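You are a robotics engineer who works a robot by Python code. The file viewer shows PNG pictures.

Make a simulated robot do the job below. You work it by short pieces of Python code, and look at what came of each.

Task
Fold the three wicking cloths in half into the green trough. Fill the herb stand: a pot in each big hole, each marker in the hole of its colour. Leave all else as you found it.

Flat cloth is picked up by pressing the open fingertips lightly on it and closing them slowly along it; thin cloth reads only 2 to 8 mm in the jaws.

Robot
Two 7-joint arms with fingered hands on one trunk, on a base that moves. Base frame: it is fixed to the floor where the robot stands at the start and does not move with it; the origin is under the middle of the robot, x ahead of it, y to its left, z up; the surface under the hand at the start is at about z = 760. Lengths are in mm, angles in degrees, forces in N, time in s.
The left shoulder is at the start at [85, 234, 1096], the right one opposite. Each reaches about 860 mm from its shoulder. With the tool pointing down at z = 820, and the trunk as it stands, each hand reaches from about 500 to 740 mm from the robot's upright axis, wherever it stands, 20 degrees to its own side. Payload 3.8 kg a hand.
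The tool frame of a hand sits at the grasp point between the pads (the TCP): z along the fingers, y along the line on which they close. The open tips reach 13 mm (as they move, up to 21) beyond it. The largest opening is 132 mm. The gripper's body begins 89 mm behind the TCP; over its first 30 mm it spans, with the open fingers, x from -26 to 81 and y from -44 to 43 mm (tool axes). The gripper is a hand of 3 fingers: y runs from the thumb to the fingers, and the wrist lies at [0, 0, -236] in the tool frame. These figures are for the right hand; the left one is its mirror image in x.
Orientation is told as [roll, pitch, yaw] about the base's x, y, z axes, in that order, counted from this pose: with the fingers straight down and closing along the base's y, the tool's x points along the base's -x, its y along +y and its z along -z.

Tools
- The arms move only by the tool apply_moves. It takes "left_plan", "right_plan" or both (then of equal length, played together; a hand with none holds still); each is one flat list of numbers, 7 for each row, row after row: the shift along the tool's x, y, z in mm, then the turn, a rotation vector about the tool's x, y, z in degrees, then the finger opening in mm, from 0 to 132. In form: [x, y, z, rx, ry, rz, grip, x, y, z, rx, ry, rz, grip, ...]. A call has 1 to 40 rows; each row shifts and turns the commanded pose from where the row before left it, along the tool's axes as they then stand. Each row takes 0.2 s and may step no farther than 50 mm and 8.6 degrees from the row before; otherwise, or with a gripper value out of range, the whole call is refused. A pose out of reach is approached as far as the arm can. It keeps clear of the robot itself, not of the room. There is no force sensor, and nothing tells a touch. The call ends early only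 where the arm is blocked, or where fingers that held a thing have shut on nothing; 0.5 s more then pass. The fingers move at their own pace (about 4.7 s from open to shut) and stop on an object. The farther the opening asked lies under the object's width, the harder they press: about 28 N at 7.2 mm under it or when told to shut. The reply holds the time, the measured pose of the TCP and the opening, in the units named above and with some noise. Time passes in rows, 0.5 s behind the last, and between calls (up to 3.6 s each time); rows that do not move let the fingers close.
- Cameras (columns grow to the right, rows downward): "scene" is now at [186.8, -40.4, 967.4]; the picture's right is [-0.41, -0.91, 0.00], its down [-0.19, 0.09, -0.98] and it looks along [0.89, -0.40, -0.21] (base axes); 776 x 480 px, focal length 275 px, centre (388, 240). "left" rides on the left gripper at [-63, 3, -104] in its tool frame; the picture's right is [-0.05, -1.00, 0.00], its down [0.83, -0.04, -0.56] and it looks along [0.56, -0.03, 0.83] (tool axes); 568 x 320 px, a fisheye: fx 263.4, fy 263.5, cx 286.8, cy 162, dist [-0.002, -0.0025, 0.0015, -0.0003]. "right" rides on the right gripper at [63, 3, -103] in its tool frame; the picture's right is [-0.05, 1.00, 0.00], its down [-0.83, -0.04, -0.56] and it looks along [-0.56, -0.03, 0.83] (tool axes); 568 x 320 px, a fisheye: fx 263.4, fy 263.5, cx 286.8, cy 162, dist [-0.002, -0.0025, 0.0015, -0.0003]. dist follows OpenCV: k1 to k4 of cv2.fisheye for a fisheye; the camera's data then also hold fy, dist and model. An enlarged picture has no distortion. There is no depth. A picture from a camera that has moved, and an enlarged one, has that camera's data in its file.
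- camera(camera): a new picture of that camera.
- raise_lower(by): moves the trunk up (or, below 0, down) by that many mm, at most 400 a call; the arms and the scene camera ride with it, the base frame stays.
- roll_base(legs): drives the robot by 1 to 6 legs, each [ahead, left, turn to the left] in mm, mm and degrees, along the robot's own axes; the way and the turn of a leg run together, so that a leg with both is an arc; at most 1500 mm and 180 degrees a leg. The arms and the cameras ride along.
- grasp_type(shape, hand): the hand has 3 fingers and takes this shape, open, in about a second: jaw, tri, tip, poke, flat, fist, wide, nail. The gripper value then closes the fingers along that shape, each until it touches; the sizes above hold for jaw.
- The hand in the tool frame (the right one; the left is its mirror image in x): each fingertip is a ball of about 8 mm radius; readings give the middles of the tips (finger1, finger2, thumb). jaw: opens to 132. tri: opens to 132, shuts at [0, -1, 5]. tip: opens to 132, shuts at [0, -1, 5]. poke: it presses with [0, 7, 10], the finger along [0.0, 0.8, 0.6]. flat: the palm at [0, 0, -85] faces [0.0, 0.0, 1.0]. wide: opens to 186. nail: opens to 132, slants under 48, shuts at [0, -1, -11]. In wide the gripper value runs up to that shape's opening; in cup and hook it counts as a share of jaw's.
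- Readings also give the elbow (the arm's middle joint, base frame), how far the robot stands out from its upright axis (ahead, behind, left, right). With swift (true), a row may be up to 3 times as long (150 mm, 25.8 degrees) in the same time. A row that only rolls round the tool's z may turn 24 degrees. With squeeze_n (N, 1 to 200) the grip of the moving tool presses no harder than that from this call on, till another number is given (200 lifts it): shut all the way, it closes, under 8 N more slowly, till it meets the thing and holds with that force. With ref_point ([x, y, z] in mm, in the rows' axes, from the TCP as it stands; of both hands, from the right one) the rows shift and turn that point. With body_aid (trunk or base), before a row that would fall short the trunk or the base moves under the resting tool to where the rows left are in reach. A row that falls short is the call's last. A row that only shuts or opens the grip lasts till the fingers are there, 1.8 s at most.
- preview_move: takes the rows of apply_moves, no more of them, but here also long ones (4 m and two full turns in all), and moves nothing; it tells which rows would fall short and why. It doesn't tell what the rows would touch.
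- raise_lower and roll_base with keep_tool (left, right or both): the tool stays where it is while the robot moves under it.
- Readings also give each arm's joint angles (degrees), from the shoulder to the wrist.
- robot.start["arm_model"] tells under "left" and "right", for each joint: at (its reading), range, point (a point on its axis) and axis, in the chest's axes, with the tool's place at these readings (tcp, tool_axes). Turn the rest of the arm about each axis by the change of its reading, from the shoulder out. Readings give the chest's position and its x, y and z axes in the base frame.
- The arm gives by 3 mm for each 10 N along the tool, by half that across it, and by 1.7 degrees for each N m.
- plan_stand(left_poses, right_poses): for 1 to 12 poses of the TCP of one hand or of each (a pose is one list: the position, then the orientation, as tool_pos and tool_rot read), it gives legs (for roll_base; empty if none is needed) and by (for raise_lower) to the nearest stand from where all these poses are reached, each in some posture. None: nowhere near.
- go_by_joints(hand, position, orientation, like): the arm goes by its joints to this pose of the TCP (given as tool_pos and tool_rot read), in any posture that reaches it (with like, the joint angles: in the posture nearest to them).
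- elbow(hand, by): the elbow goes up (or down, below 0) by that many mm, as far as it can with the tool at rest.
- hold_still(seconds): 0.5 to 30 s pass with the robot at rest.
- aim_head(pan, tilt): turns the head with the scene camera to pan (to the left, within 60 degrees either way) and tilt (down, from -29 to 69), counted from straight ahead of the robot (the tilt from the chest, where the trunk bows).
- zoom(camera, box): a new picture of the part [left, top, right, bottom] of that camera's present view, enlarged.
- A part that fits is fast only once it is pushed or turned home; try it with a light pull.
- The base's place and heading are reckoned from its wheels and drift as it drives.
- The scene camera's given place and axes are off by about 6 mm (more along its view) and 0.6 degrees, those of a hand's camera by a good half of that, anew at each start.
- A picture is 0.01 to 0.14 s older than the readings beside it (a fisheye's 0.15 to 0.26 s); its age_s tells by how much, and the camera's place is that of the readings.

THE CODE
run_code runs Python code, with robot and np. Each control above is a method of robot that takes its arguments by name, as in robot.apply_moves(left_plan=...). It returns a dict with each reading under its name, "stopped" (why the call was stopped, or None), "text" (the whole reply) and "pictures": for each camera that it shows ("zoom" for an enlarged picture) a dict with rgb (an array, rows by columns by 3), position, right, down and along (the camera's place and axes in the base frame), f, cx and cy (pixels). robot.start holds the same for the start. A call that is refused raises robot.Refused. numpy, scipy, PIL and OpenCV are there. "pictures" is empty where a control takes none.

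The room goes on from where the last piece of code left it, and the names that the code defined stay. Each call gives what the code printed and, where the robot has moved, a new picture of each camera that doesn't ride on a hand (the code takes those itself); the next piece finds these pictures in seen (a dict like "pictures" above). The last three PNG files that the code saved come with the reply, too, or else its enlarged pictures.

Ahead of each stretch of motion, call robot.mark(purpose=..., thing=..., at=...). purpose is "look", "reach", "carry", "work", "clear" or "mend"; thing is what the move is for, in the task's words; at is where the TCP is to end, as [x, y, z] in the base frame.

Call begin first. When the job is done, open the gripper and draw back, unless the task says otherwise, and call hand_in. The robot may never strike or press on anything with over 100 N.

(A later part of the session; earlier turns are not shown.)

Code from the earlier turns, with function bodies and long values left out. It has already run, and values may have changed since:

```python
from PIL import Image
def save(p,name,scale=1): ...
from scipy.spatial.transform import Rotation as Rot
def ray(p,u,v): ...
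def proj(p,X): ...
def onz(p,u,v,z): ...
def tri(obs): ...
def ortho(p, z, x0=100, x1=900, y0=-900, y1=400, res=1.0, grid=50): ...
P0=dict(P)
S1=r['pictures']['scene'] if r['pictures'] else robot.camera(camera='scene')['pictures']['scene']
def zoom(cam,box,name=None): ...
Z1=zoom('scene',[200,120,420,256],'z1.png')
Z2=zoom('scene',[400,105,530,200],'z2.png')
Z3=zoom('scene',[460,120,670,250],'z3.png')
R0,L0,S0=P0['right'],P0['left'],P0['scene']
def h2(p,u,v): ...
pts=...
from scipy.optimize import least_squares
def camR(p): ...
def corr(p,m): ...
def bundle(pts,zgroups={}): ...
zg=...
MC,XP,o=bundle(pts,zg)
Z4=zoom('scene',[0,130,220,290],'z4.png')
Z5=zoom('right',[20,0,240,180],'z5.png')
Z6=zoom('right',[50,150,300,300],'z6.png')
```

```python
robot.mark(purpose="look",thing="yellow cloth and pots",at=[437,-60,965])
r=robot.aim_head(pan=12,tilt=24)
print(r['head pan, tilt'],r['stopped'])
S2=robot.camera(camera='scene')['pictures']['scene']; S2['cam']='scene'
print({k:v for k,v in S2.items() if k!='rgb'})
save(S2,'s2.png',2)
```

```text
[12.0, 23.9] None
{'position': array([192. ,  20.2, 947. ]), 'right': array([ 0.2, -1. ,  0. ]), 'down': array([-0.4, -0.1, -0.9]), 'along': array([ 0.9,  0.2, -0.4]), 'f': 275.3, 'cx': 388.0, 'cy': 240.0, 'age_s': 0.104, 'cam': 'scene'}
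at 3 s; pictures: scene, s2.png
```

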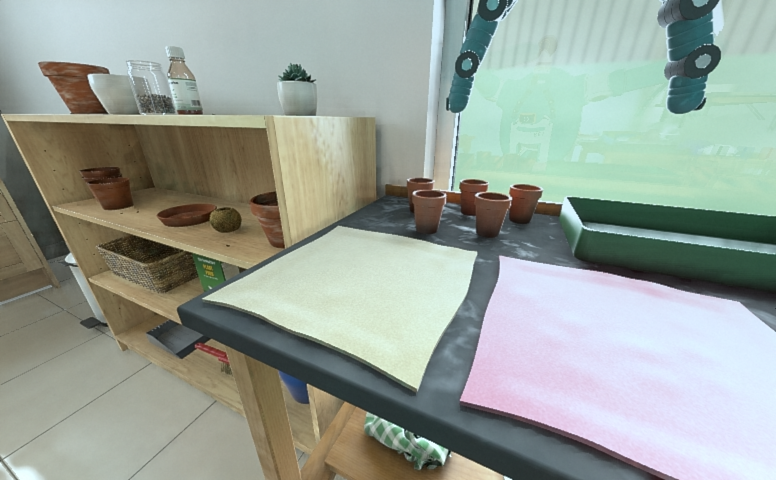

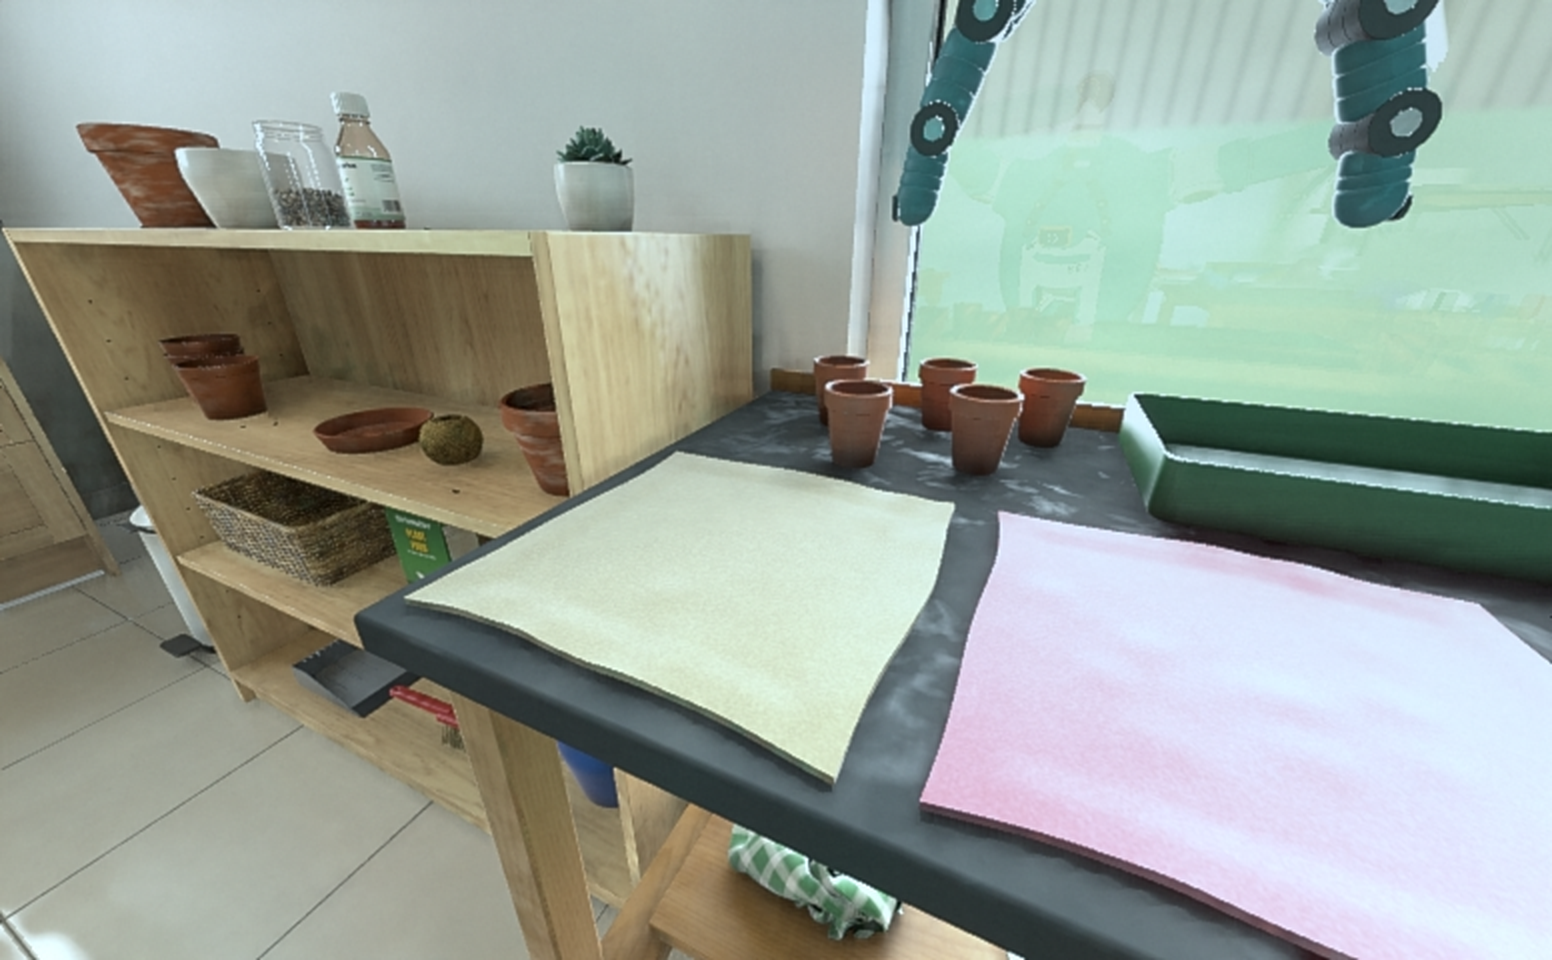

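```python
Z7=zoom('scene',[390,160,590,250],'z7.png'); Z7['cam']='scene'
pts['pink_nl'].append(h2(S2,920,803))
pts['pink_fr'].append(h2(S2,1479,604))
pts['pink_fl']=[h2(S2,1000,512),h2(S1,287,509),h2(S0,588,645)]
pts['yell_fr']=[h2(S2,954,503),h2(S1,218,525),h2(S0,541,650)]
pts['yell_nr']=[h2(S2,833,781),h2(L0,438,273)]
pts['yell_nl']=[h2(S2,404,598),h2(L0,143,206)]
pts['yell_fl']=[h2(S2,676,452),h2(S0,124,686)]
zg['c']=([k for k in pts if k[:5] in('pink_','cyan_','yell_')],0.7)
MC,XP,o=bundle(pts,zg)
for c in MC: print(c,np.round(MC[c],2).tolist())
e=XP['pink_nl']-XP['cyan_nr']; print(np.degrees(np.arctan2(-e[0],e[1])))
def C(p): return corr(p,MC[p['cam']])
# table edge
for p,uv in ((L0,[(137,216),(430,279),(790,366),(1000,415)]),(S2,[(356,615),(1270,955)]),(S1,[(1333,401),(230,930)])):
    print([onz(C(p),u/2,v/2,760) for u,v in uv])
TH=np.radians(-12.6)
RT=Rot.from_euler('z',TH).as_matrix()
def T2B(x): return RT@np.asarray(x,float)
def B2T(x): return RT.T@np.asarray(x,float)
for k in XP: print(k,B2T(XP[k]))
def tortho(p,z,u0=250,u1=900,v0=-900,v1=450,res=1.0,grid=50):
    q=dict(p)
    for k in('position','right','down','along'): q[k]=B2T(p[k])
    return ortho(q,z,u0,u1,v0,v1,res,grid)
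Image.fromarray(np.vstack([tortho(C(S2),826,u0=550),tortho(C(S0),826,u0=550),tortho(C(R0),826,u0=550)])).save('a.png')
Image.fromarray(np.vstack([tortho(C(S1),810,u0=550),tortho(C(S0),810,u0=550),tortho(C(R0),810,u0=550)])).save('b.png')
```

```text
scene [3.54, 0.56, -1.55, 0.05, 0.19, -0.39]
left [-0.49, 1.02, 2.37, 0.11, 0.1, 0.51]
right [-0.85, 3.05, 1.34, -0.29, -0.09, -0.46]
-13.060392452962578
[array([380.2, 281.8, 760. ]), array([325.8,  30.5, 760. ]), array([ 261.5, -242.7,  760. ]), array([ 194.8, -545.7,  760. ])]
[array([380.1, 284.9, 760. ]), array([ 307.9, -104.9,  760. ])]
[array([ 125.8, -821. ,  760. ]), array([318.6, -21.2, 760. ])]
pink_nl [324.4  65.2 764.9]
pink_nr [ 320.2 -183.7  764.9]
pink_fr [ 570.9 -191.5  765.1]
cyan_nl [ 323.4 -214.4  764.9]
cyan_fl [ 575.  -222.   766.2]
cyan_fr [ 571.2 -472.2  764.7]
cyan_nr [ 320.2 -464.5  765.1]
black [ 473.9 -556.   821. ]
green [ 474.5 -643.3  821. ]
blue [ 474.8 -730.1  820.9]
red [ 364.3 -556.1  821. ]
purple [ 363.7 -643.   821. ]
yellow [ 364.1 -728.7  820.9]
mp_base [ 627.4 -438.2  794.9]
mk_base [ 633.5 -488.4  794.9]
mb_base [ 639.1 -538.7  794.9]
my_base [ 657.5 -690.6  794.9]
mp_top [ 625.8 -435.7  881.2]
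pot6_top [ 746.6 -422.4  827.9]
pink_fl [576.4  57.3 765.2]
yell_fr [576.1  89.4 765. ]
yell_nr [319.8  95.8 764.7]
yell_nl [324.7 343.9 765.7]
yell_fl [577.7 337.8 765. ]
at 3 s; pictures: z7.png, a.png, b.png
```

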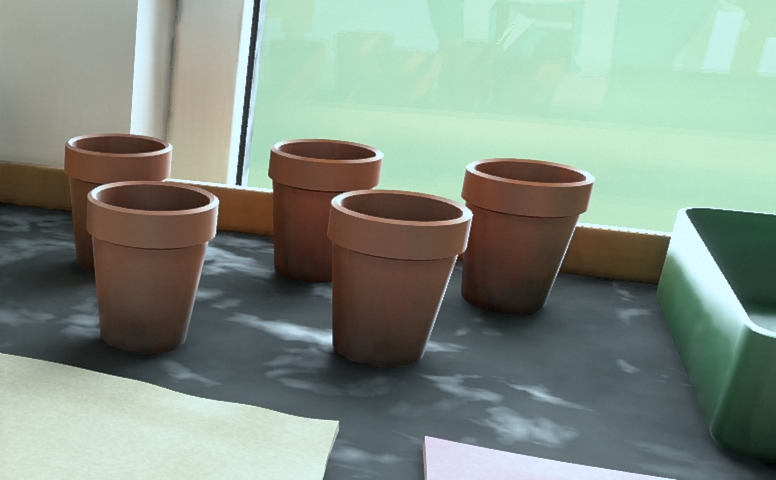

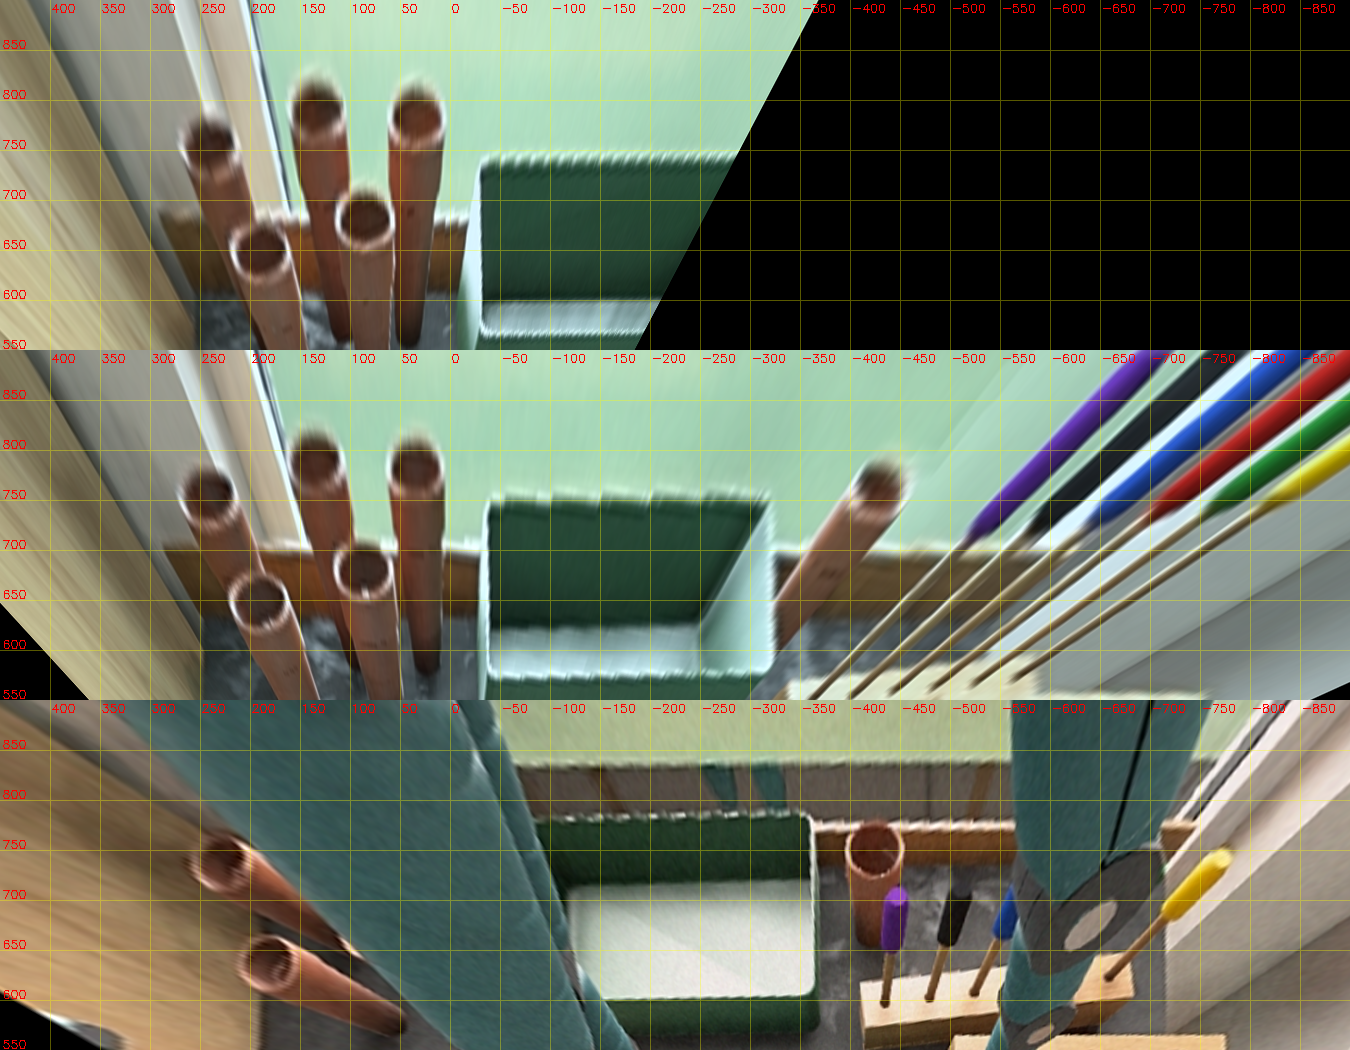

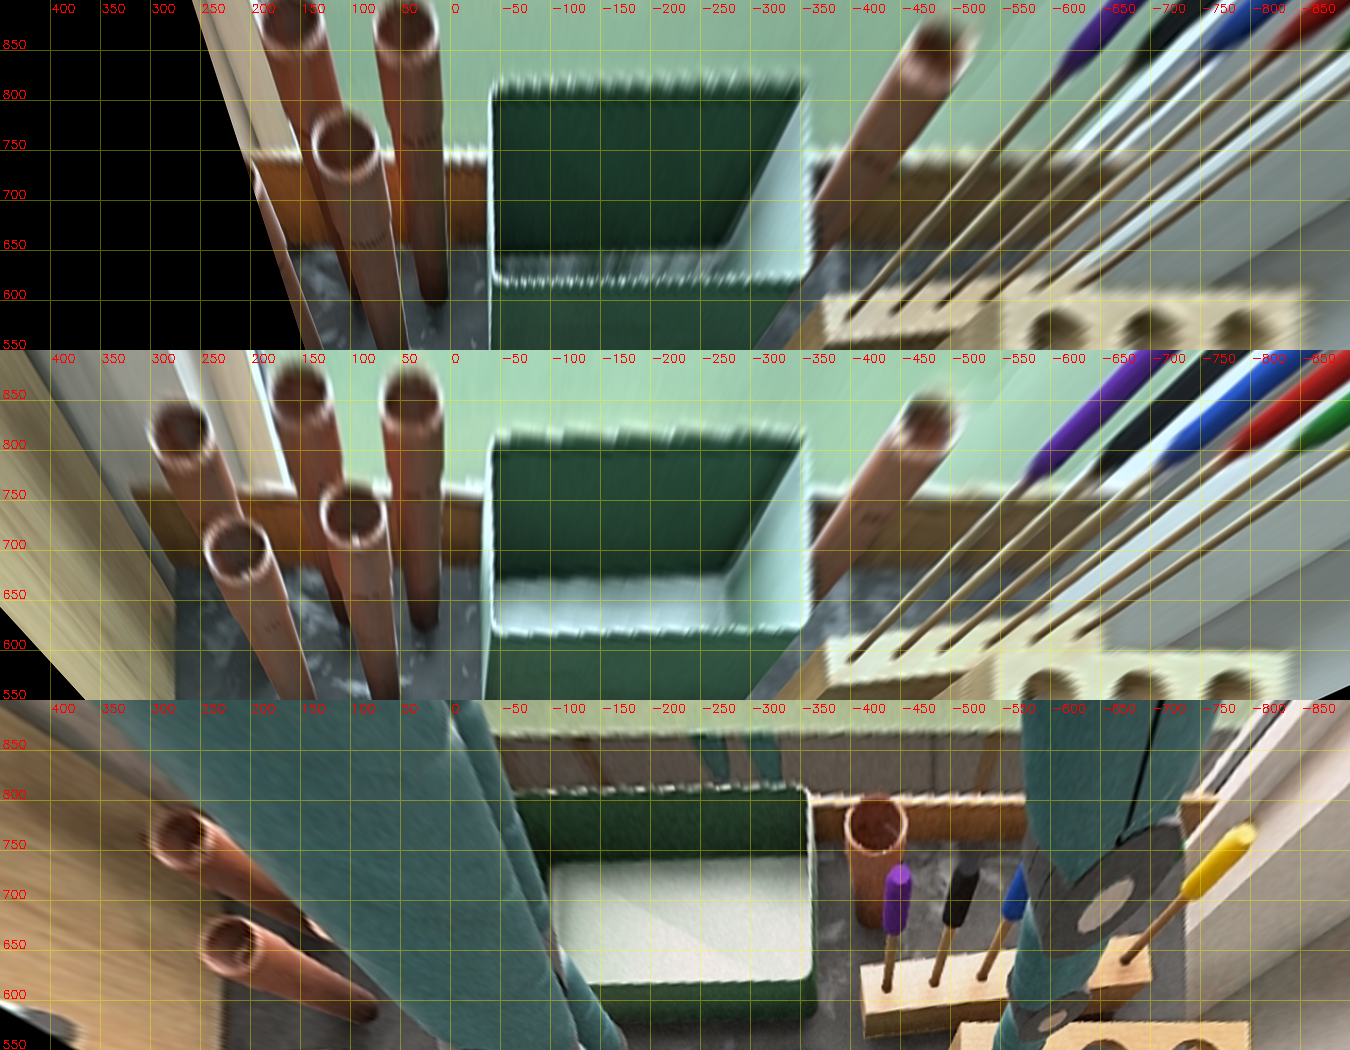

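```python
from scipy.spatial.transform import Slerp
from scipy.interpolate import CubicSpline, PchipInterpolator
D0=np.diag([-1.,1,-1])
def rpy2R(r): return Rot.from_euler('xyz',r,degrees=True).as_matrix()@D0
def R2rpy(R): return Rot.from_matrix(R@D0).as_euler('xyz',degrees=True)
ST=dict(r)
def upd(r):
    global ST
    ST={k:v for k,v in r.items() if k!='pictures'}
    return r
upd(r)
def pose(h): return np.array(ST[h+'_tool_pos'],float),rpy2R(ST[h+'_tool_rot'])
GR={'left':132.,'right':132.}
def TR(yaw=90,pitch=0,roll=0):
    # tool orientation given in the table frame: yaw about z first, then lean (pitch<0: fingers point away from the robot)
    return RT@Rot.from_euler('x',roll,degrees=True).as_matrix()@Rot.from_euler('y',pitch,degrees=True).as_matrix()@Rot.from_euler('z',yaw,degrees=True).as_matrix()@D0
def torows(p0,R0_,seq):
    rows=[];p,R=p0,R0_
    for q,Q,g in seq:
        rows+=list(R.T@(q-p))+list(np.degrees(Rot.from_matrix(R.T@Q).as_rotvec()))+[float(np.clip(g,0,132))]
        p,R=q,Q
    return [float(x) for x in rows]
def path(p0,R0_,g0,wps,n=None,v=38,w=7.0,ease=True):
    """smooth path through waypoints (pos,R,grip); returns a list of (pos,R,grip), one per row"""
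    Pp=np.array([p0]+[x[0] for x in wps]); Rs=Rot.from_matrix([R0_]+[x[1] for x in wps]); G=np.array([g0]+[x[2] for x in wps],float)
    d=np.linalg.norm(np.diff(Pp,axis=0),axis=1); a=np.degrees((Rs[:-1].inv()*Rs[1:]).magnitude())
    c=np.maximum(np.maximum(d/v,a/w),1e-3); t=np.r_[0,np.cumsum(c)]
    sp=PchipInterpolator(t,Pp); sl=Slerp(t,Rs)
    N=n or int(np.ceil(t[-1]+(2 if ease else 0)))
    while True:
        x=np.arange(1,N+1)/N
        if ease and N>=3:
            k=min(2.0/N,0.45); f=np.where(x<k,x*x/(2*k),np.where(x>1-k,1-k-(1-x)**2/(2*k),x-k/2))/(1-k)
        else: f=x
        tt=np.clip(f*t[-1],0,t[-1])
        seq=[(sp(u),sl(u).as_matrix(),float(np.interp(u,t,G))) for u in tt]
        rw=np.array(torows(p0,R0_,seq)).reshape(-1,7)
        if n or (np.linalg.norm(rw[:,:3],axis=1).max()<49 and np.linalg.norm(rw[:,3:6],axis=1).max()<8.5): return seq
        N+=1
def mk(L=None,R=None,**kw):
    out={};W={'left':L,'right':R}
    hs=[h for h in W if W[h] is not None]
    n=kw.pop('n',None) or max(len(path(*pose(h),GR[h],W[h],**kw)) for h in hs)
    return {h:path(*pose(h),GR[h],W[h],n=n,**kw) for h in hs}
def prev(seqs):
    r=robot.preview_move(**{h+'_plan':torows(*pose(h),s) for h,s in seqs.items()}); print(r['text']); return r
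def show():
    for h in('left','right'):
        p,R=pose(h); print(h,'T',B2T(p),'rpy',ST[h+'_tool_rot'],'w',ST[h+'_gripper_width'],'q',ST[h+'_joint angles'],'elb',B2T(ST[h+'_elbow']))
    print('t',ST['time'],'stopped',ST['stopped'],'base',ST['robot x, y, heading'],'chest',ST['chest position'])
def run(seqs,quiet=False,**kw):
    plans={h+'_plan':torows(*pose(h),s) for h,s in seqs.items()}
    r=upd(robot.apply_moves(**plans,**kw))
    for h,s in seqs.items():
        GR[h]=s[-1][2]
        print(h,'rows',len(s),'miss',B2T(pose(h)[0]-s[-1][0]))
    if r['stopped']: print('STOPPED',r['stopped']); print(r['text'][-400:])
    if not quiet: show()
    return r
def W(u,v,z,R,g): return (T2B([u,v,z]),R,g)
Rc=TR(90)
sq=mk(L=[W(448,312,860,Rc,50),W(448,312,780,Rc,50)],R=[W(448,122,860,Rc,50),W(448,122,780,Rc,50)])
print(len(sq['left'])); r_=prev(sq); print([k for k in r_])
def PZ(u,v,z,R): return [float(x) for x in list(T2B([u,v,z]))+list(R2rpy(R))]
print(robot.plan_stand(left_poses=[PZ(752,-105,785,Rc),PZ(448,32,778,Rc),PZ(448,-248,778,Rc)],right_poses=[PZ(752,-295,785,Rc),PZ(448,-158,778,Rc),PZ(448,-438,778,Rc)])['text'])
# floor things
print('leg foot',B2T(onz(C(S1),1075/2,840/2,0)))
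for z in (150,200,250): print(z,B2T(onz(C(S1),680/2,945/2,z)),B2T(onz(C(S1),1072/2,675/2,z)),B2T(onz(C(S1),1100/2,705/2,z)))
print('wall',B2T(onz(C(S1),1200/2,715/2,0)),B2T(onz(C(S1),1550/2,925/2,0)))
```

```text
24
right hand would fall short: row 10, 11, 12, 13, 14, 15, 16, 17, 18, 19, 20, 22, 23 (row 10: joint 2 at its end (1 is at the shoulder); short by 21.0 mm and 3.0 degrees; the last pose is in reach with the trunk moved by 50.0 mm; with body_aid the robot looks for a place from which the rows are in reach)
left fingertips at the last pose, as now bent (base frame): [[436.0, 234.0, 775.0], [431.0, 211.0, 775.0], [579.0, 190.0, 776.0]]
right fingertips at the last pose, as now bent (base frame): [[390.0, 26.0, 775.0], [395.0, 49.0, 775.0], [538.0, 5.0, 776.0]]
['stopped', 'text', 'right hand would fall short', 'left fingertips at the last pose, as now bent (base frame)', 'right fingertips at the last pose, as now bent (base frame)', 'pictures']
legs: [[150.0, -75.0, 0.0], [0.0, 0.0, -15.0]]
by: 0.0
leg foot [ 336.  -735.3    0. ]
150 [ 496.1 -117.5  150. ] [ 480.5 -896.   150. ] [ 415.3 -873.8  150. ]
200 [ 475.5 -112.2  200. ] [ 461.  -841.5  200. ] [ 399.9 -820.7  200. ]
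250 [ 455.  -106.9  250. ] [ 441.4 -786.9  250. ] [ 384.4 -767.5  250. ]
wall [  337.2 -1180.9     0. ] [ -109.9 -1206.     -0. ]
at 3 s; pictures: scene
```

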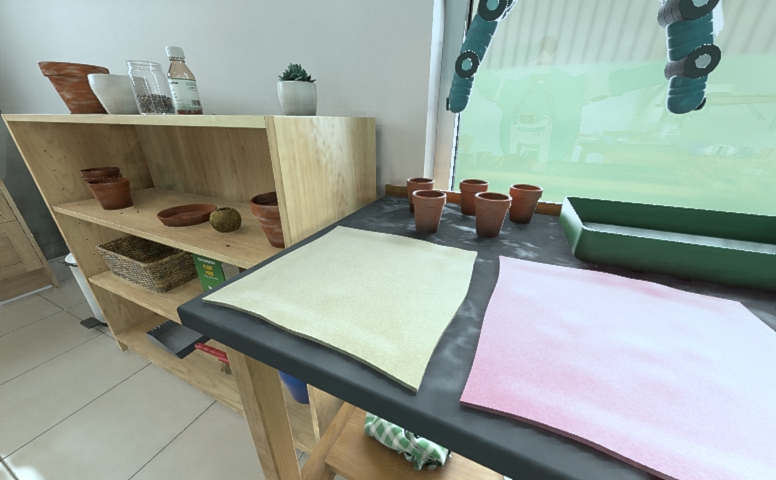

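```python
AM=robot.start['arm_model']
def rod(a,t):
    K=np.array([[0,-a[2],a[1]],[a[2],0,-a[0]],[-a[1],a[0],0]]); return np.eye(3)+np.sin(t)*K+(1-np.cos(t))*K@K
MD={}
for h in AM:
    m=AM[h]; ax=np.array(m['axis']); ax/=np.linalg.norm(ax,axis=1)[:,None]
    MD[h]=dict(ax=ax,pt=np.array(m['point']),at=np.array(m['at']),rg=np.array(m['range']),tcp=np.array(m['tcp']),R=Rot.from_matrix(np.array(m['tool_axes']).T).as_matrix())
def fk(h,q,full=False):
    m=MD[h]; R=np.eye(3); t=np.zeros(3); A=[];Pt=[]
    for i in range(7):
        A.append(R@m['ax'][i]); Pt.append(R@m['pt'][i]+t)
        Ri=rod(m['ax'][i],np.radians(q[i]-m['at'][i])); t=t+R@(m['pt'][i]-Ri@m['pt'][i]); R=R@Ri
    p=R@m['tcp']+t
    if full: return p,R@m['R'],np.array(A),np.array(Pt)
    return p,R@m['R']
def chest(): return np.array(ST['chest position']),np.array(ST['chest axes']).T
def ik(h,p,R,q0,ch=None,it=60,marg=2):
    cp,cR=ch or chest(); pt=cR.T@(p-cp); Rt=cR.T@R; q=np.array(q0,float); rg=MD[h]['rg']
    for _ in range(it):
        pc,Rc_,A,Pt=fk(h,q,True)
        e=np.r_[pt-pc,300*Rot.from_matrix(Rt@Rc_.T).as_rotvec()]
        if np.linalg.norm(e)<0.3: break
        J=np.vstack([np.cross(A,pc-Pt).T,300*A.T]); free=np.ones(7,bool)
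        for _2 in range(3):
            Jf=J*free; dq=np.degrees(Jf.T@np.linalg.solve(Jf@Jf.T+100*np.eye(6),e))
            bad=((q<=rg[:,0]+marg+1e-6)&(dq<0))|((q>=rg[:,1]-marg-1e-6)&(dq>0))
            if not bad.any(): break
            free&=~bad
        dq*=min(1,20/(np.abs(dq).max()+1e-9)); q=np.clip(q+dq,rg[:,0]+marg,rg[:,1]-marg)
    return q,np.linalg.norm(e),cR@Pt[3]+cp
def chestat(u,v,hd=0,c0=(36.1,1084.8),pitch=25.66):
    Rb=RT@Rot.from_euler('z',hd,degrees=True).as_matrix()
    return T2B([u,v,0])+Rb@np.array([c0[0],0,c0[1]]),Rb@Rot.from_euler('y',pitch,degrees=True).as_matrix()
def sols(h,p,R,ch=None,n=40):
    rng=np.random.default_rng(0); rg=MD[h]['rg']; out=[]
    for _ in range(n):
        q,e,el=ik(h,p,R,rng.uniform(rg[:,0],rg[:,1]),ch)
        if e<1: out.append((np.minimum(q-rg[:,0],rg[:,1]-q).min(),q,B2T(el)))
    out.sort(key=lambda x:-x[0]); return out
for h,v in (('left',312),('right',122)):
    print(h)
    for m,q,el in sols(h,T2B([448,v,778]),Rc)[:14]: print(round(m),q,el)
ch=chestat(110,-170)
for h,u,v,z in (('left',752,-105,785),('right',752,-295,785),('left',448,32,778),('right',448,-158,778),('left',448,-248,778),('right',448,-438,778)):
    print(h,u,v)
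    for m,q,el in sols(h,T2B([u,v,z]),Rc,ch)[:16:3]: print(round(m),q,el)
```

```text
left
24 [  82.    62.   -56.2  103.7 -101.7   90.7   45.4] [ 218.3  503.4 1016.9]
16 [  74.5   57.   -44.2  103.4   72.4  -98.8 -136.8] [213.3 493.8 977.6]
13 [ 136.5   57.7 -134.4  103.4  -68.    44.9   41.1] [ 266.   434.5 1217.4]
11 [  70.4   52.9  -36.9  103.1 -112.1  104.3   41.2] [210.9 483.  951.9]
9 [ 138.7   55.7 -138.2  103.3  -64.8   42.2   39.4] [ 269.4  424.2 1226.2]
8 [ 139.4   55.1 -139.4  103.3  -63.7   41.4   38.8] [ 270.5  420.7 1229. ]
7 [  68.1   50.1  -32.7  103.    64.9 -107.7 -140.4] [209.6 474.6 936. ]
5 [140.2 -17.8 140.9 103.2  85.9  64.2 -64.8] [ 306.8   81.3 1141.9]
4 [139.3 -18.7 139.3 103.3  86.8  65.5 -64.9] [ 306.1   78.7 1136.2]
4 [  66.    46.6  -28.1  102.9   61.2 -111.4 -142.4] [208.7 463.5 919. ]
3 [  65.7   46.1  -27.4  102.9 -119.4  112.    37.2] [208.4 461.8 916.4]
2 [142.2 -15.4 144.6 103.1  83.5  61.  -64.5] [ 308.5   88.2 1155.3]
2 [142.2 -15.4 144.6 103.1 -96.5 -61.  115.5] [ 308.6   88.4 1155.5]
2 [  65.2   45.3  -26.4  102.8 -120.3  112.8   36.7] [208.3 459.  912.7]
right
22 [ 139.9   25.6 -125.4   94.3  121.1  -44.7  -92.3] [ 413.6  -97.  1215.2]
21 [ 140.4   25.3 -126.    94.2  -58.    44.2   87.2] [ 412.2  -95.2 1216.9]
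9 [  85.8   24.3  -52.2   94.1 -117.2  106.4   89.7] [ 420.4 -167.2  943.4]
7 [  84.6   23.3  -50.4   94.1   61.  -108.   -91.2] [ 416.3 -165.   936.1]
6 [ 150.2   15.3 -141.1   93.8  -31.2   33.3   69.6] [ 369.3  -45.4 1249.3]
2 [  81.    19.8  -44.9   93.9 -124.7  112.7   85.7] [ 402.8 -156.5  915.1]
left 752 -105
28 [ 123.3   27.1 -118.9   48.8  -52.1   66.    36.7] [ 514.3   43.2 1125.8]
20 [ 126.    25.2 -127.1   48.7  136.6  -63.3 -146. ] [ 512.3   32.  1135.9]
12 [128.3 -11.  134.7  48.6  70.5  72.9  -7.2] [ 463.5 -113.6 1099.4]
10 [ 129.    22.3 -137.3   48.6  -31.7   60.4   29.8] [ 508.8   16.2 1146.2]
4 [130.6  -8.5 143.4  48.5  62.4  69.6  -5.7] [ 467.2 -107.1 1112.2]
right 752 -295
23 [ 125.    34.8 -123.8   56.3  -49.9   62.    33.2] [ 512.  -424.7 1144.4]
19 [ 126.7   33.4 -128.5   56.2  135.1  -60.3 -148.7] [ 511.4 -416.9 1150.6]
11 [  88.8   26.1  -31.    55.8 -131.9  103.6   32.6] [ 492.6 -434.9  970.7]
9 [118.4 -14.  107.5  56.5  93.6  83.6 -18.6] [ 462.4 -228.9 1056. ]
3 [131.6  -5.  143.9  55.9  63.2  67.3 -15.1] [ 475.  -247.6 1123.7]
2 [  96.8  -11.2   56.7   56.2  -47.4 -103.7  170. ] [ 458.9 -265.4  969.9]
left 448 32
6 [-59.9 140.8  69.9 131.8 -96.2  61.   82.5] [ 385.   284.5 1161.6]
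5 [  53.3   57.7  -30.7  138.6   69.2 -110.5 -104.4] [351.  298.6 920.2]
2 [  52.    55.9  -28.8  138.5 -111.7  112.6   74.7] [347.9 293.9 910.4]
2 [-45.1 145.   53.6 132.3 -92.4  51.4  83.4] [ 391.9  258.9 1200.8]
2 [-44.9 145.   53.5 132.3 -92.3  51.4  83.3] [ 391.8  258.9 1201.1]
2 [-64.  140.1  74.3 131.7 -97.2  63.2  82.2] [ 382.9  289.5 1151.8]
right 448 -158
14 [ 155.8   16.7 -133.2  118.6  118.1  -24.   -82.9] [ 438.7 -294.1 1280.5]
5 [  82.    26.5  -58.8  119.1 -114.   109.8   99.9] [ 470.3 -442.5  924.9]
left 448 -248
23 [ 147.1   15.2 -120.2  107.9  113.6  -38.9  -78.1] [ 461.7  -50.6 1238.3]
6 [  86.6   16.1  -61.2  107.9 -115.6  108.5  100.7] [474.8  38.2 931.9]
right 448 -438
12 [-53.7 129.9  59.2 132.2 -94.9  57.5  70.3] [ 336.3 -662.9 1176.6]
10 [-55.5 129.6  61.2 132.1 -95.2  58.2  70.2] [ 335.3 -664.7 1173.5]
5 [ 135.6   85.2 -135.6  139.2 -101.3   52.1   76.4] [ 365.6 -655.9 1201.9]
3 [ 142.2   81.7 -144.1  138.8   78.9  -47.2 -102.4] [ 373.8 -641.3 1220.8]
3 [142.4 -19.9 144.5 138.8 -76.3 -65.3  91.3] [ 413.3 -171.1 1144.8]
2 [141.8 -20.6 143.7 138.8 103.8  66.2 -88.5] [ 412.2 -169.3 1140.8]
at 3 s; pictures: none, as the robot has not moved
```

```python
def best(h,p,R,ch=None):
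    rg=MD[h]['rg']; b=(-1,None,None)
    for q0 in ([100,45,-80,100,-85,75,50],[125,35,-115,90,-60,55,50],[140,30,-125,100,-55,40,70],[90,55,-60,110,-100,90,50],[120,70,-110,120,-90,60,60]):
        q,e,el=ik(h,p,R,q0,ch,it=30)
        if e<1:
            m=np.minimum(q-rg[:,0],rg[:,1]-q); m[3]=min(rg[3,1]-q[3],q[3]-20)
            if m.min()>b[0]: b=(m.min(),q,B2T(el))
    return b
tg=[('left',448,32,778,0),('right',448,-158,778,0),('left',448,-248,778,0),('right',448,-438,778,0),('left',752,-105,785,-15),('right',752,-295,785,-15),('left',448,32,910,0),('right',448,-438,910,0),('left',448,312,778,0),('right',448,122,778,0)]
for u in (0,30,60):
    for v in (-130,-200):
        ch=chestat(u,v)
        print(u,v,[round(best(h,T2B([a,b,z]),TR(90,t),ch)[0]) for h,a,b,z,t in tg])
print(TR(90,-15)[:,2])
```

```text
0 -130 [28, 40, 41, 29, -1, 7, 27, 27, 40, 9]
0 -200 [27, 46, 47, 27, -1, -1, 26, 26, 46, -1]
30 -130 [22, 33, 41, 22, 2, 30, 21, 22, 34, 14]
30 -200 [20, 43, 44, 20, 22, 22, 19, 19, 42, -1]
60 -130 [16, 28, 41, 16, 27, 44, 14, 15, 28, 16]
60 -200 [14, 38, 39, 14, 38, 38, 13, 13, 37, -1]
[ 0.3 -0.1 -1. ]
at 3 s; pictures: none, as the robot has not moved
```

```python
def legto(u,v,hd=0):
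    x,y,a=ST['robot x, y, heading']; tgt=T2B([u,v,0])[:2]; th=np.degrees(TH)+hd-a
    d=Rot.from_euler('z',-a-th/2,degrees=True).as_matrix()[:2,:2]@(tgt-[x,y])
    if abs(th)>1e-3: d*=np.radians(th/2)/np.sin(np.radians(th/2))
    return [float(d[0]),float(d[1]),float(th)]
def baseT(): 
    x,y,a=ST['robot x, y, heading']; return np.r_[B2T([x,y,0])[:2],a-np.degrees(TH)]
lg=legto(45,-200); print(lg)
robot.mark(purpose="reach",thing="cyan wicking cloth",at=list(map(float,T2B([482,-260,965]))))
r=upd(robot.roll_base(legs=[lg])); print(r['text'][-200:]); show(); print(baseT())
r=upd(robot.aim_head(pan=0,tilt=26))
def cam(c,name=None,scale=2):
    p=robot.camera(camera=c)['pictures'][c]; p['cam']=c
    if name: save(p,name,scale)
    return p
S3=cam('scene','s3.png'); R1=cam('right'); L1=cam('left')
Image.fromarray(np.vstack([tortho(C(S3),765,u0=280,u1=640,v0=-700,v1=400),tortho(C(L1),765,u0=280,u1=640,v0=-700,v1=400),tortho(C(R1),765,u0=280,u1=640,v0=-700,v1=400)])).save('a.png')
```

```text
[20.471290835822426, -202.88929296828618, -12.6]
nds out: [520.0, 280.0, 310.0, 620.0]
chest position: [35.1, -209.0, 1084.9]
chest axes: [[0.8787, -0.2011, -0.4329], [0.2227, 0.9749, -0.0009], [0.4222, -0.0956, 0.9014]]
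head pan, tilt: [12.0, 23.9]
left T [ 477.9 -257.9  965.5] rpy [-0.2, -0.1, -12.5] w 131.9 q [122.8, 32.2, -67.7, 93.0, -79.8, 98.0, -0.5] elb [ 446.2   35.2 1155. ]
right T [ 363.6 -673.7  971.9] rpy [0.0, 0.4, -13.0] w 131.9 q [-48.6, 93.6, 86.0, 114.6, -73.3, 97.9, 111.5] elb [  81.4 -753.3 1161. ]
t 5.4 stopped None base [-3.2, -202.2, -12.9] chest [35.1, -209.0, 1084.9]
[  41.  -198.    -0.3]
at 7 s; pictures: scene, s3.png, a.png
```

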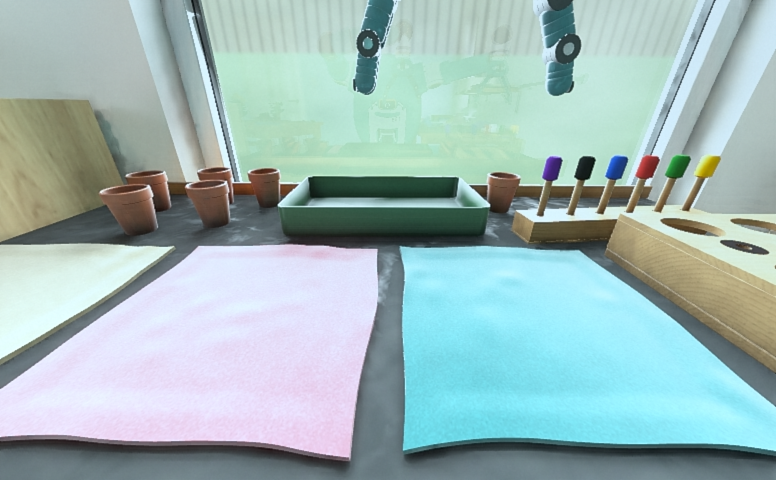

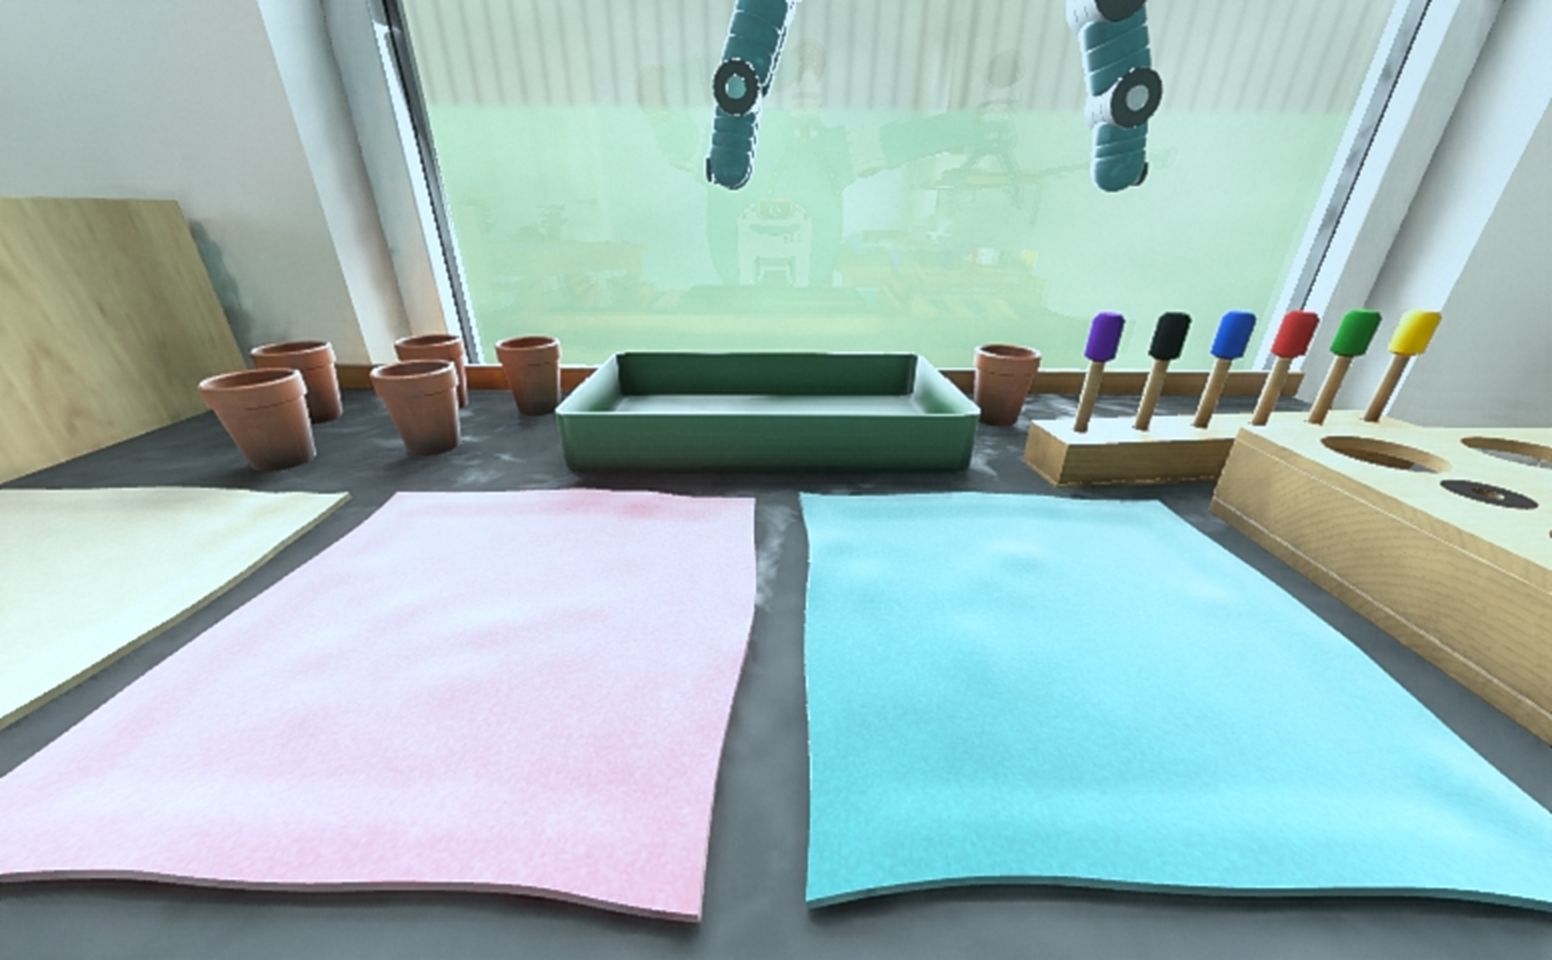

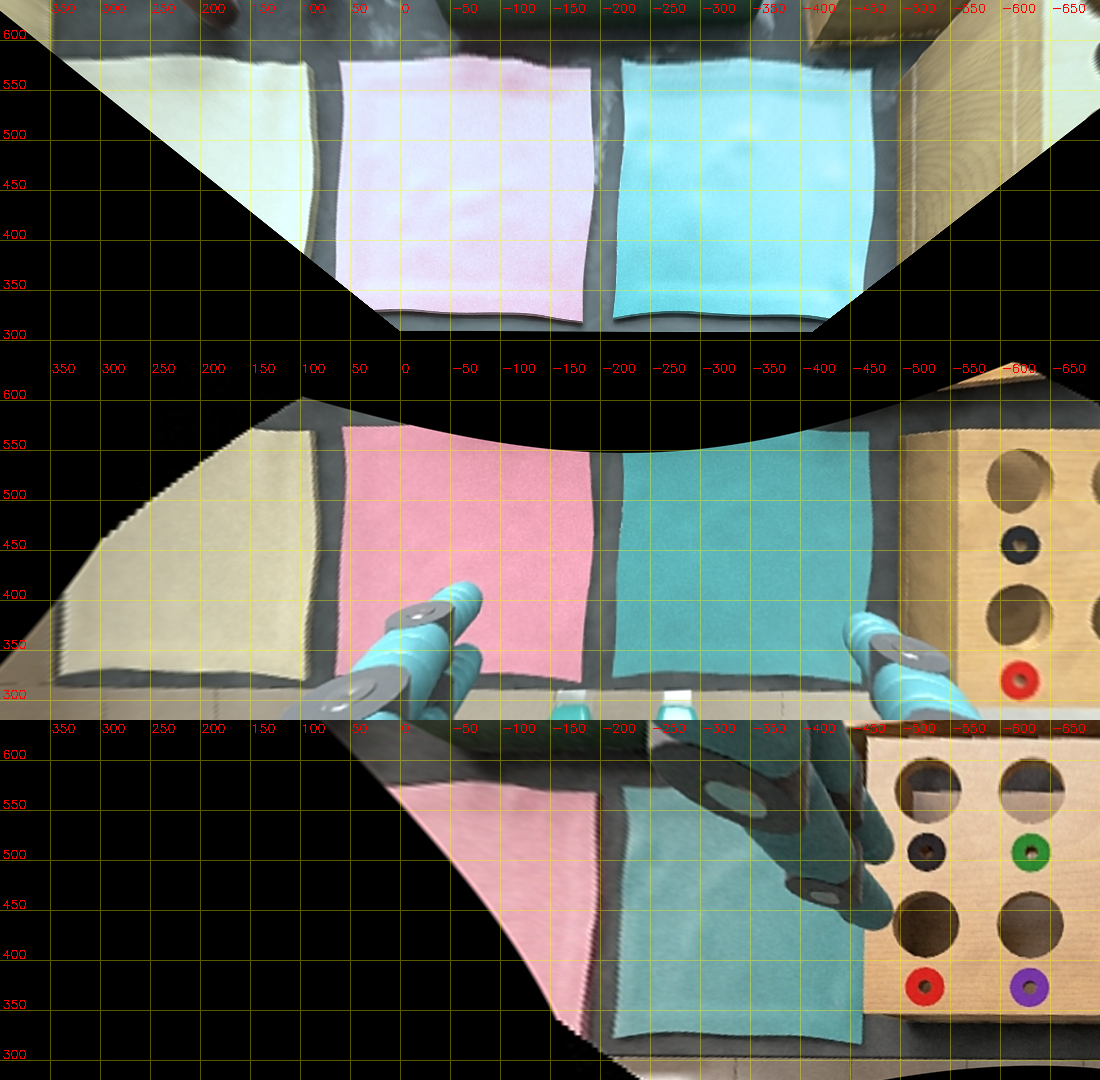

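```python
def C(p):
    m=MC[p['cam']]; q=dict(p); Rp=p.get('Rp',camR(p))
    q['position']=np.array(p['position'])+Rp@m[:3]
    R2=Rp@Rot.from_rotvec(np.radians(m[3:6])).as_matrix()@Rp.T@camR(p)
    q['right'],q['down'],q['along']=R2.T
    return q
def zoom(c,box,name=None,parent=None):
    z=robot.zoom(camera=c,box=list(map(float,box)))['pictures']['zoom']; z['cam']=c
    if c!='scene': z['Rp']=camR(parent or cam(c))
    if name: save(z,name)
    return z
save(R1,'r1.png',2)
ZR1=zoom('right',[180,0,400,200],'z1.png',R1)
ZR2=zoom('right',[250,150,430,300],'z2.png',R1)
ZS1=zoom('scene',[490,140,730,290]); ZS2=zoom('scene',[90,150,300,250]); ZS3=zoom('scene',[270,160,500,250])
pr=T2B([449,-441,900])
b=best('right',pr,Rc); print(b)
for m,q,el in sols('right',pr,Rc,n=80):
    if q[0]>60 and q[4]<0 and q[5]>0 and q[2]<0: print(round(m),q,el)
cp,cR=chest(); q0=np.array(ST['right_joint angles'])
for s_ in np.linspace(0,1,11):
    p_,R_,A_,Pt_=fk('right',q0+(b[1]-q0)*s_,True); print(B2T(cR@p_+cp),B2T(cR@Pt_[3]+cp),B2T(cR@R_[:,2]))
```

```text
(np.float64(16.987607643675915), array([ 87.5,  81.8, -48.1, 127. , -82.6,  96.1,  67. ]), array([ 306.4, -701.5, 1101.2]))
17 [ 152.2   83.  -127.9  127.2  -72.3   65.3   60.1] [ 288.1 -664.6 1252.4]
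17 [ 148.    84.3 -122.7  127.3  -73.4   67.7   60.9] [ 289.  -670.6 1241.6]
16 [109.8  87.1 -76.  127.7 -79.   84.3  65.1] [ 297.9 -697.9 1160.3]
16 [129.   87.5 -99.2 127.8 -76.7  76.5  63.4] [ 293.2 -688.3 1199.5]
16 [120.   87.7 -88.3 127.8 -77.8  80.1  64.3] [ 295.2 -693.5 1181.4]
10 [ 77.3  75.4 -34.  126.5 -85.8 104.9  67.8] [ 313.3 -695.7 1057.8]
10 [ 77.2  75.3 -33.8 126.5 -85.8 105.   67.8] [ 313.5 -695.5 1057.1]
5 [ 73.2  71.1 -27.5 126.3 -87.8 110.2  68.1] [ 317.6 -688.8 1032.5]
3 [ 72.2  69.9 -25.9 126.2 -88.4 111.7  68.1] [ 318.8 -686.5 1025.8]
3 [ 164.1   76.5 -144.1  126.6  -67.    56.4   56.3] [ 285.2 -637.5 1291.3]
3 [ 71.9  69.5 -25.4 126.2 -88.6 112.2  68.2] [ 319.1 -685.7 1023.5]
2 [ 71.7  69.2 -25.  126.2 -88.7 112.6  68.2] [ 319.5 -684.9 1021.7]
2 [ 164.7   76.1 -145.   126.5  -66.6   55.9   56. ] [ 285.1 -635.4 1293.7]
[ 363.5 -675.   971.1] [  81.  -754.4 1160.7] [-0.  0. -1.]
[ 366.2 -665.3  951.4] [  84.2 -759.2 1136.8] [-0.  0. -1.]
[ 373.  -649.3  932. ] [  94.  -762.5 1112.8] [-0.   0.1 -1. ]
[ 383.1 -627.6  914.6] [ 110.3 -763.9 1090.6] [-0.   0.1 -1. ]
[ 395.3 -600.8  900.5] [ 132.5 -762.8 1071.9] [-0.   0.2 -1. ]
[ 408.1 -570.7  890.6] [ 159.6 -758.9 1058.3] [-0.   0.2 -1. ]
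[ 420.1 -539.   885.2] [ 190.1 -752.3 1051.3] [-0.   0.2 -1. ]
[ 430.4 -508.   884. ] [ 222.1 -742.8 1051.9] [-0.   0.2 -1. ]
[ 438.4 -480.1  886.5] [ 253.6 -730.9 1060.5] [-0.   0.1 -1. ]
[ 444.4 -457.2  891.9] [ 282.4 -716.9 1077.2] [-0.   0.1 -1. ]
[ 449. -441.  900.] [ 306.4 -701.5 1101.2] [ 0.  0. -1.]
at 7 s; pictures: r1.png, z1.png, z2.png
```

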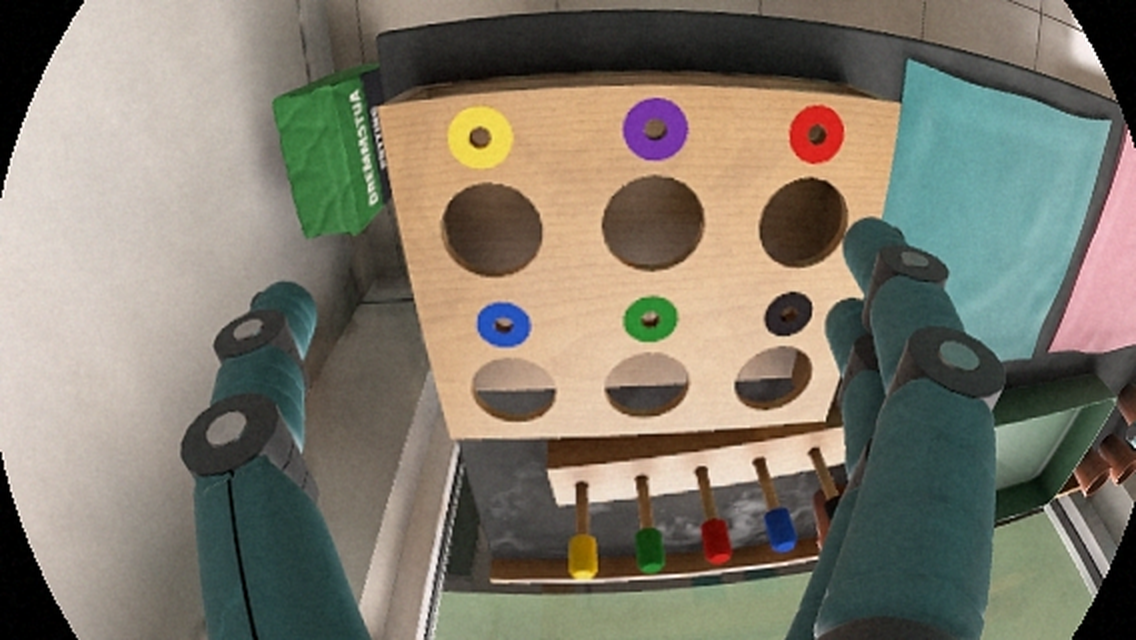

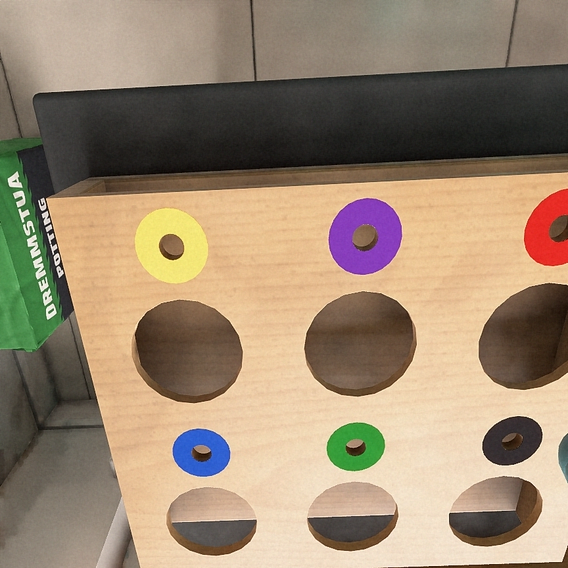

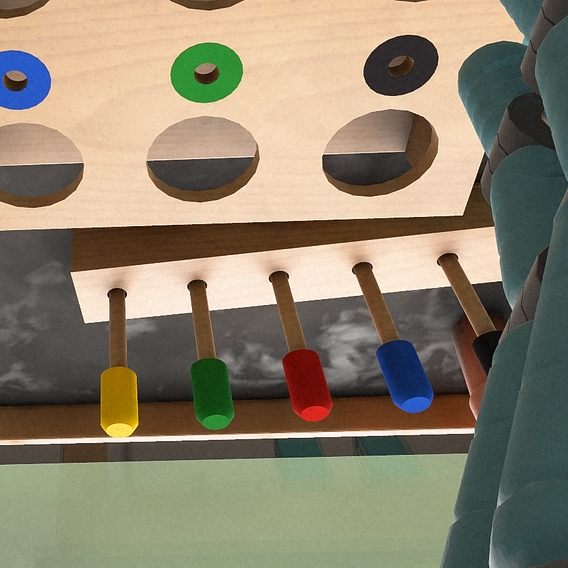

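```python
def fl(x): return [float(a) for a in x]
def mark(purpose,thing,u,v,z): robot.mark(purpose=purpose,thing=thing,at=fl(T2B([u,v,z])))
mark("reach","cyan wicking cloth",449,-441,784)
r=upd(robot.go_by_joints(hand='right',position=fl(T2B([449,-441,905])),orientation=fl(R2rpy(Rc)),like=[118,87,-86,128,-78,81,64])); show()
sq=mk(L=[W(452,-252,850,Rc,60),W(450,-251,800,Rc,50)],R=[W(448,-441,800,Rc,50)],n=18)
r_=prev(sq)
if 'fall short' not in r_['text']:
    run(sq); print(ST['left_fingertips'],ST['right_fingertips'])
    L2=cam('left','l.png'); R2=cam('right','r.png')
```

```text
left T [ 478.2 -259.   965.4] rpy [-0.1, 0.0, -12.5] w 131.9 q [123.0, 32.3, -68.0, 93.0, -79.6, 97.7, -0.6] elb [ 444.9   34.9 1156.1]
right T [ 448.9 -441.1  905.1] rpy [0.2, 0.0, 77.3] w 131.9 q [121.2, 87.9, -88.9, 127.5, -76.9, 80.5, 63.9] elb [ 294.5 -693.7 1183.9]
t 12.7 stopped None base [-3.3, -202.6, -12.9] chest [34.8, -210.3, 1084.8]
every row is in reach
left fingertips at the last pose, as now bent (base frame): [[315.0, -315.0, 795.0], [310.0, -338.0, 795.0], [458.0, -359.0, 796.0]]
right fingertips at the last pose, as now bent (base frame): [[267.0, -524.0, 794.0], [272.0, -501.0, 794.0], [415.0, -544.0, 796.0]]
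left rows 18 miss [-0.   0.5  0.2]
right rows 18 miss [ 0.3 -0.3  0.1]
left T [ 450.  -250.5  800.2] rpy [-0.2, -0.2, 77.1] w 48.4 q [111.6, 30.8, -82.4, 102.3, -93.3, 82.0, 95.8] elb [ 451.1   44.4 1080.1]
right T [ 448.3 -441.3  800.1] rpy [-0.2, -0.1, 77.3] w 47.6 q [110.0, 83.0, -95.8, 127.8, -92.2, 68.5, 68.4] elb [ 316.6 -687.5 1146. ]
t 16.8 stopped None base [-3.3, -202.6, -12.9] chest [34.7, -210.3, 1084.5]
[[-11.6, 32.0, 4.7], [11.6, 31.9, 4.1], [-0.3, -32.0, 3.7]] [[12.8, 31.0, 3.4], [-12.0, 31.2, 4.4], [0.3, -31.9, 3.4]]
at 17 s; pictures: scene, l.png, r.png
```

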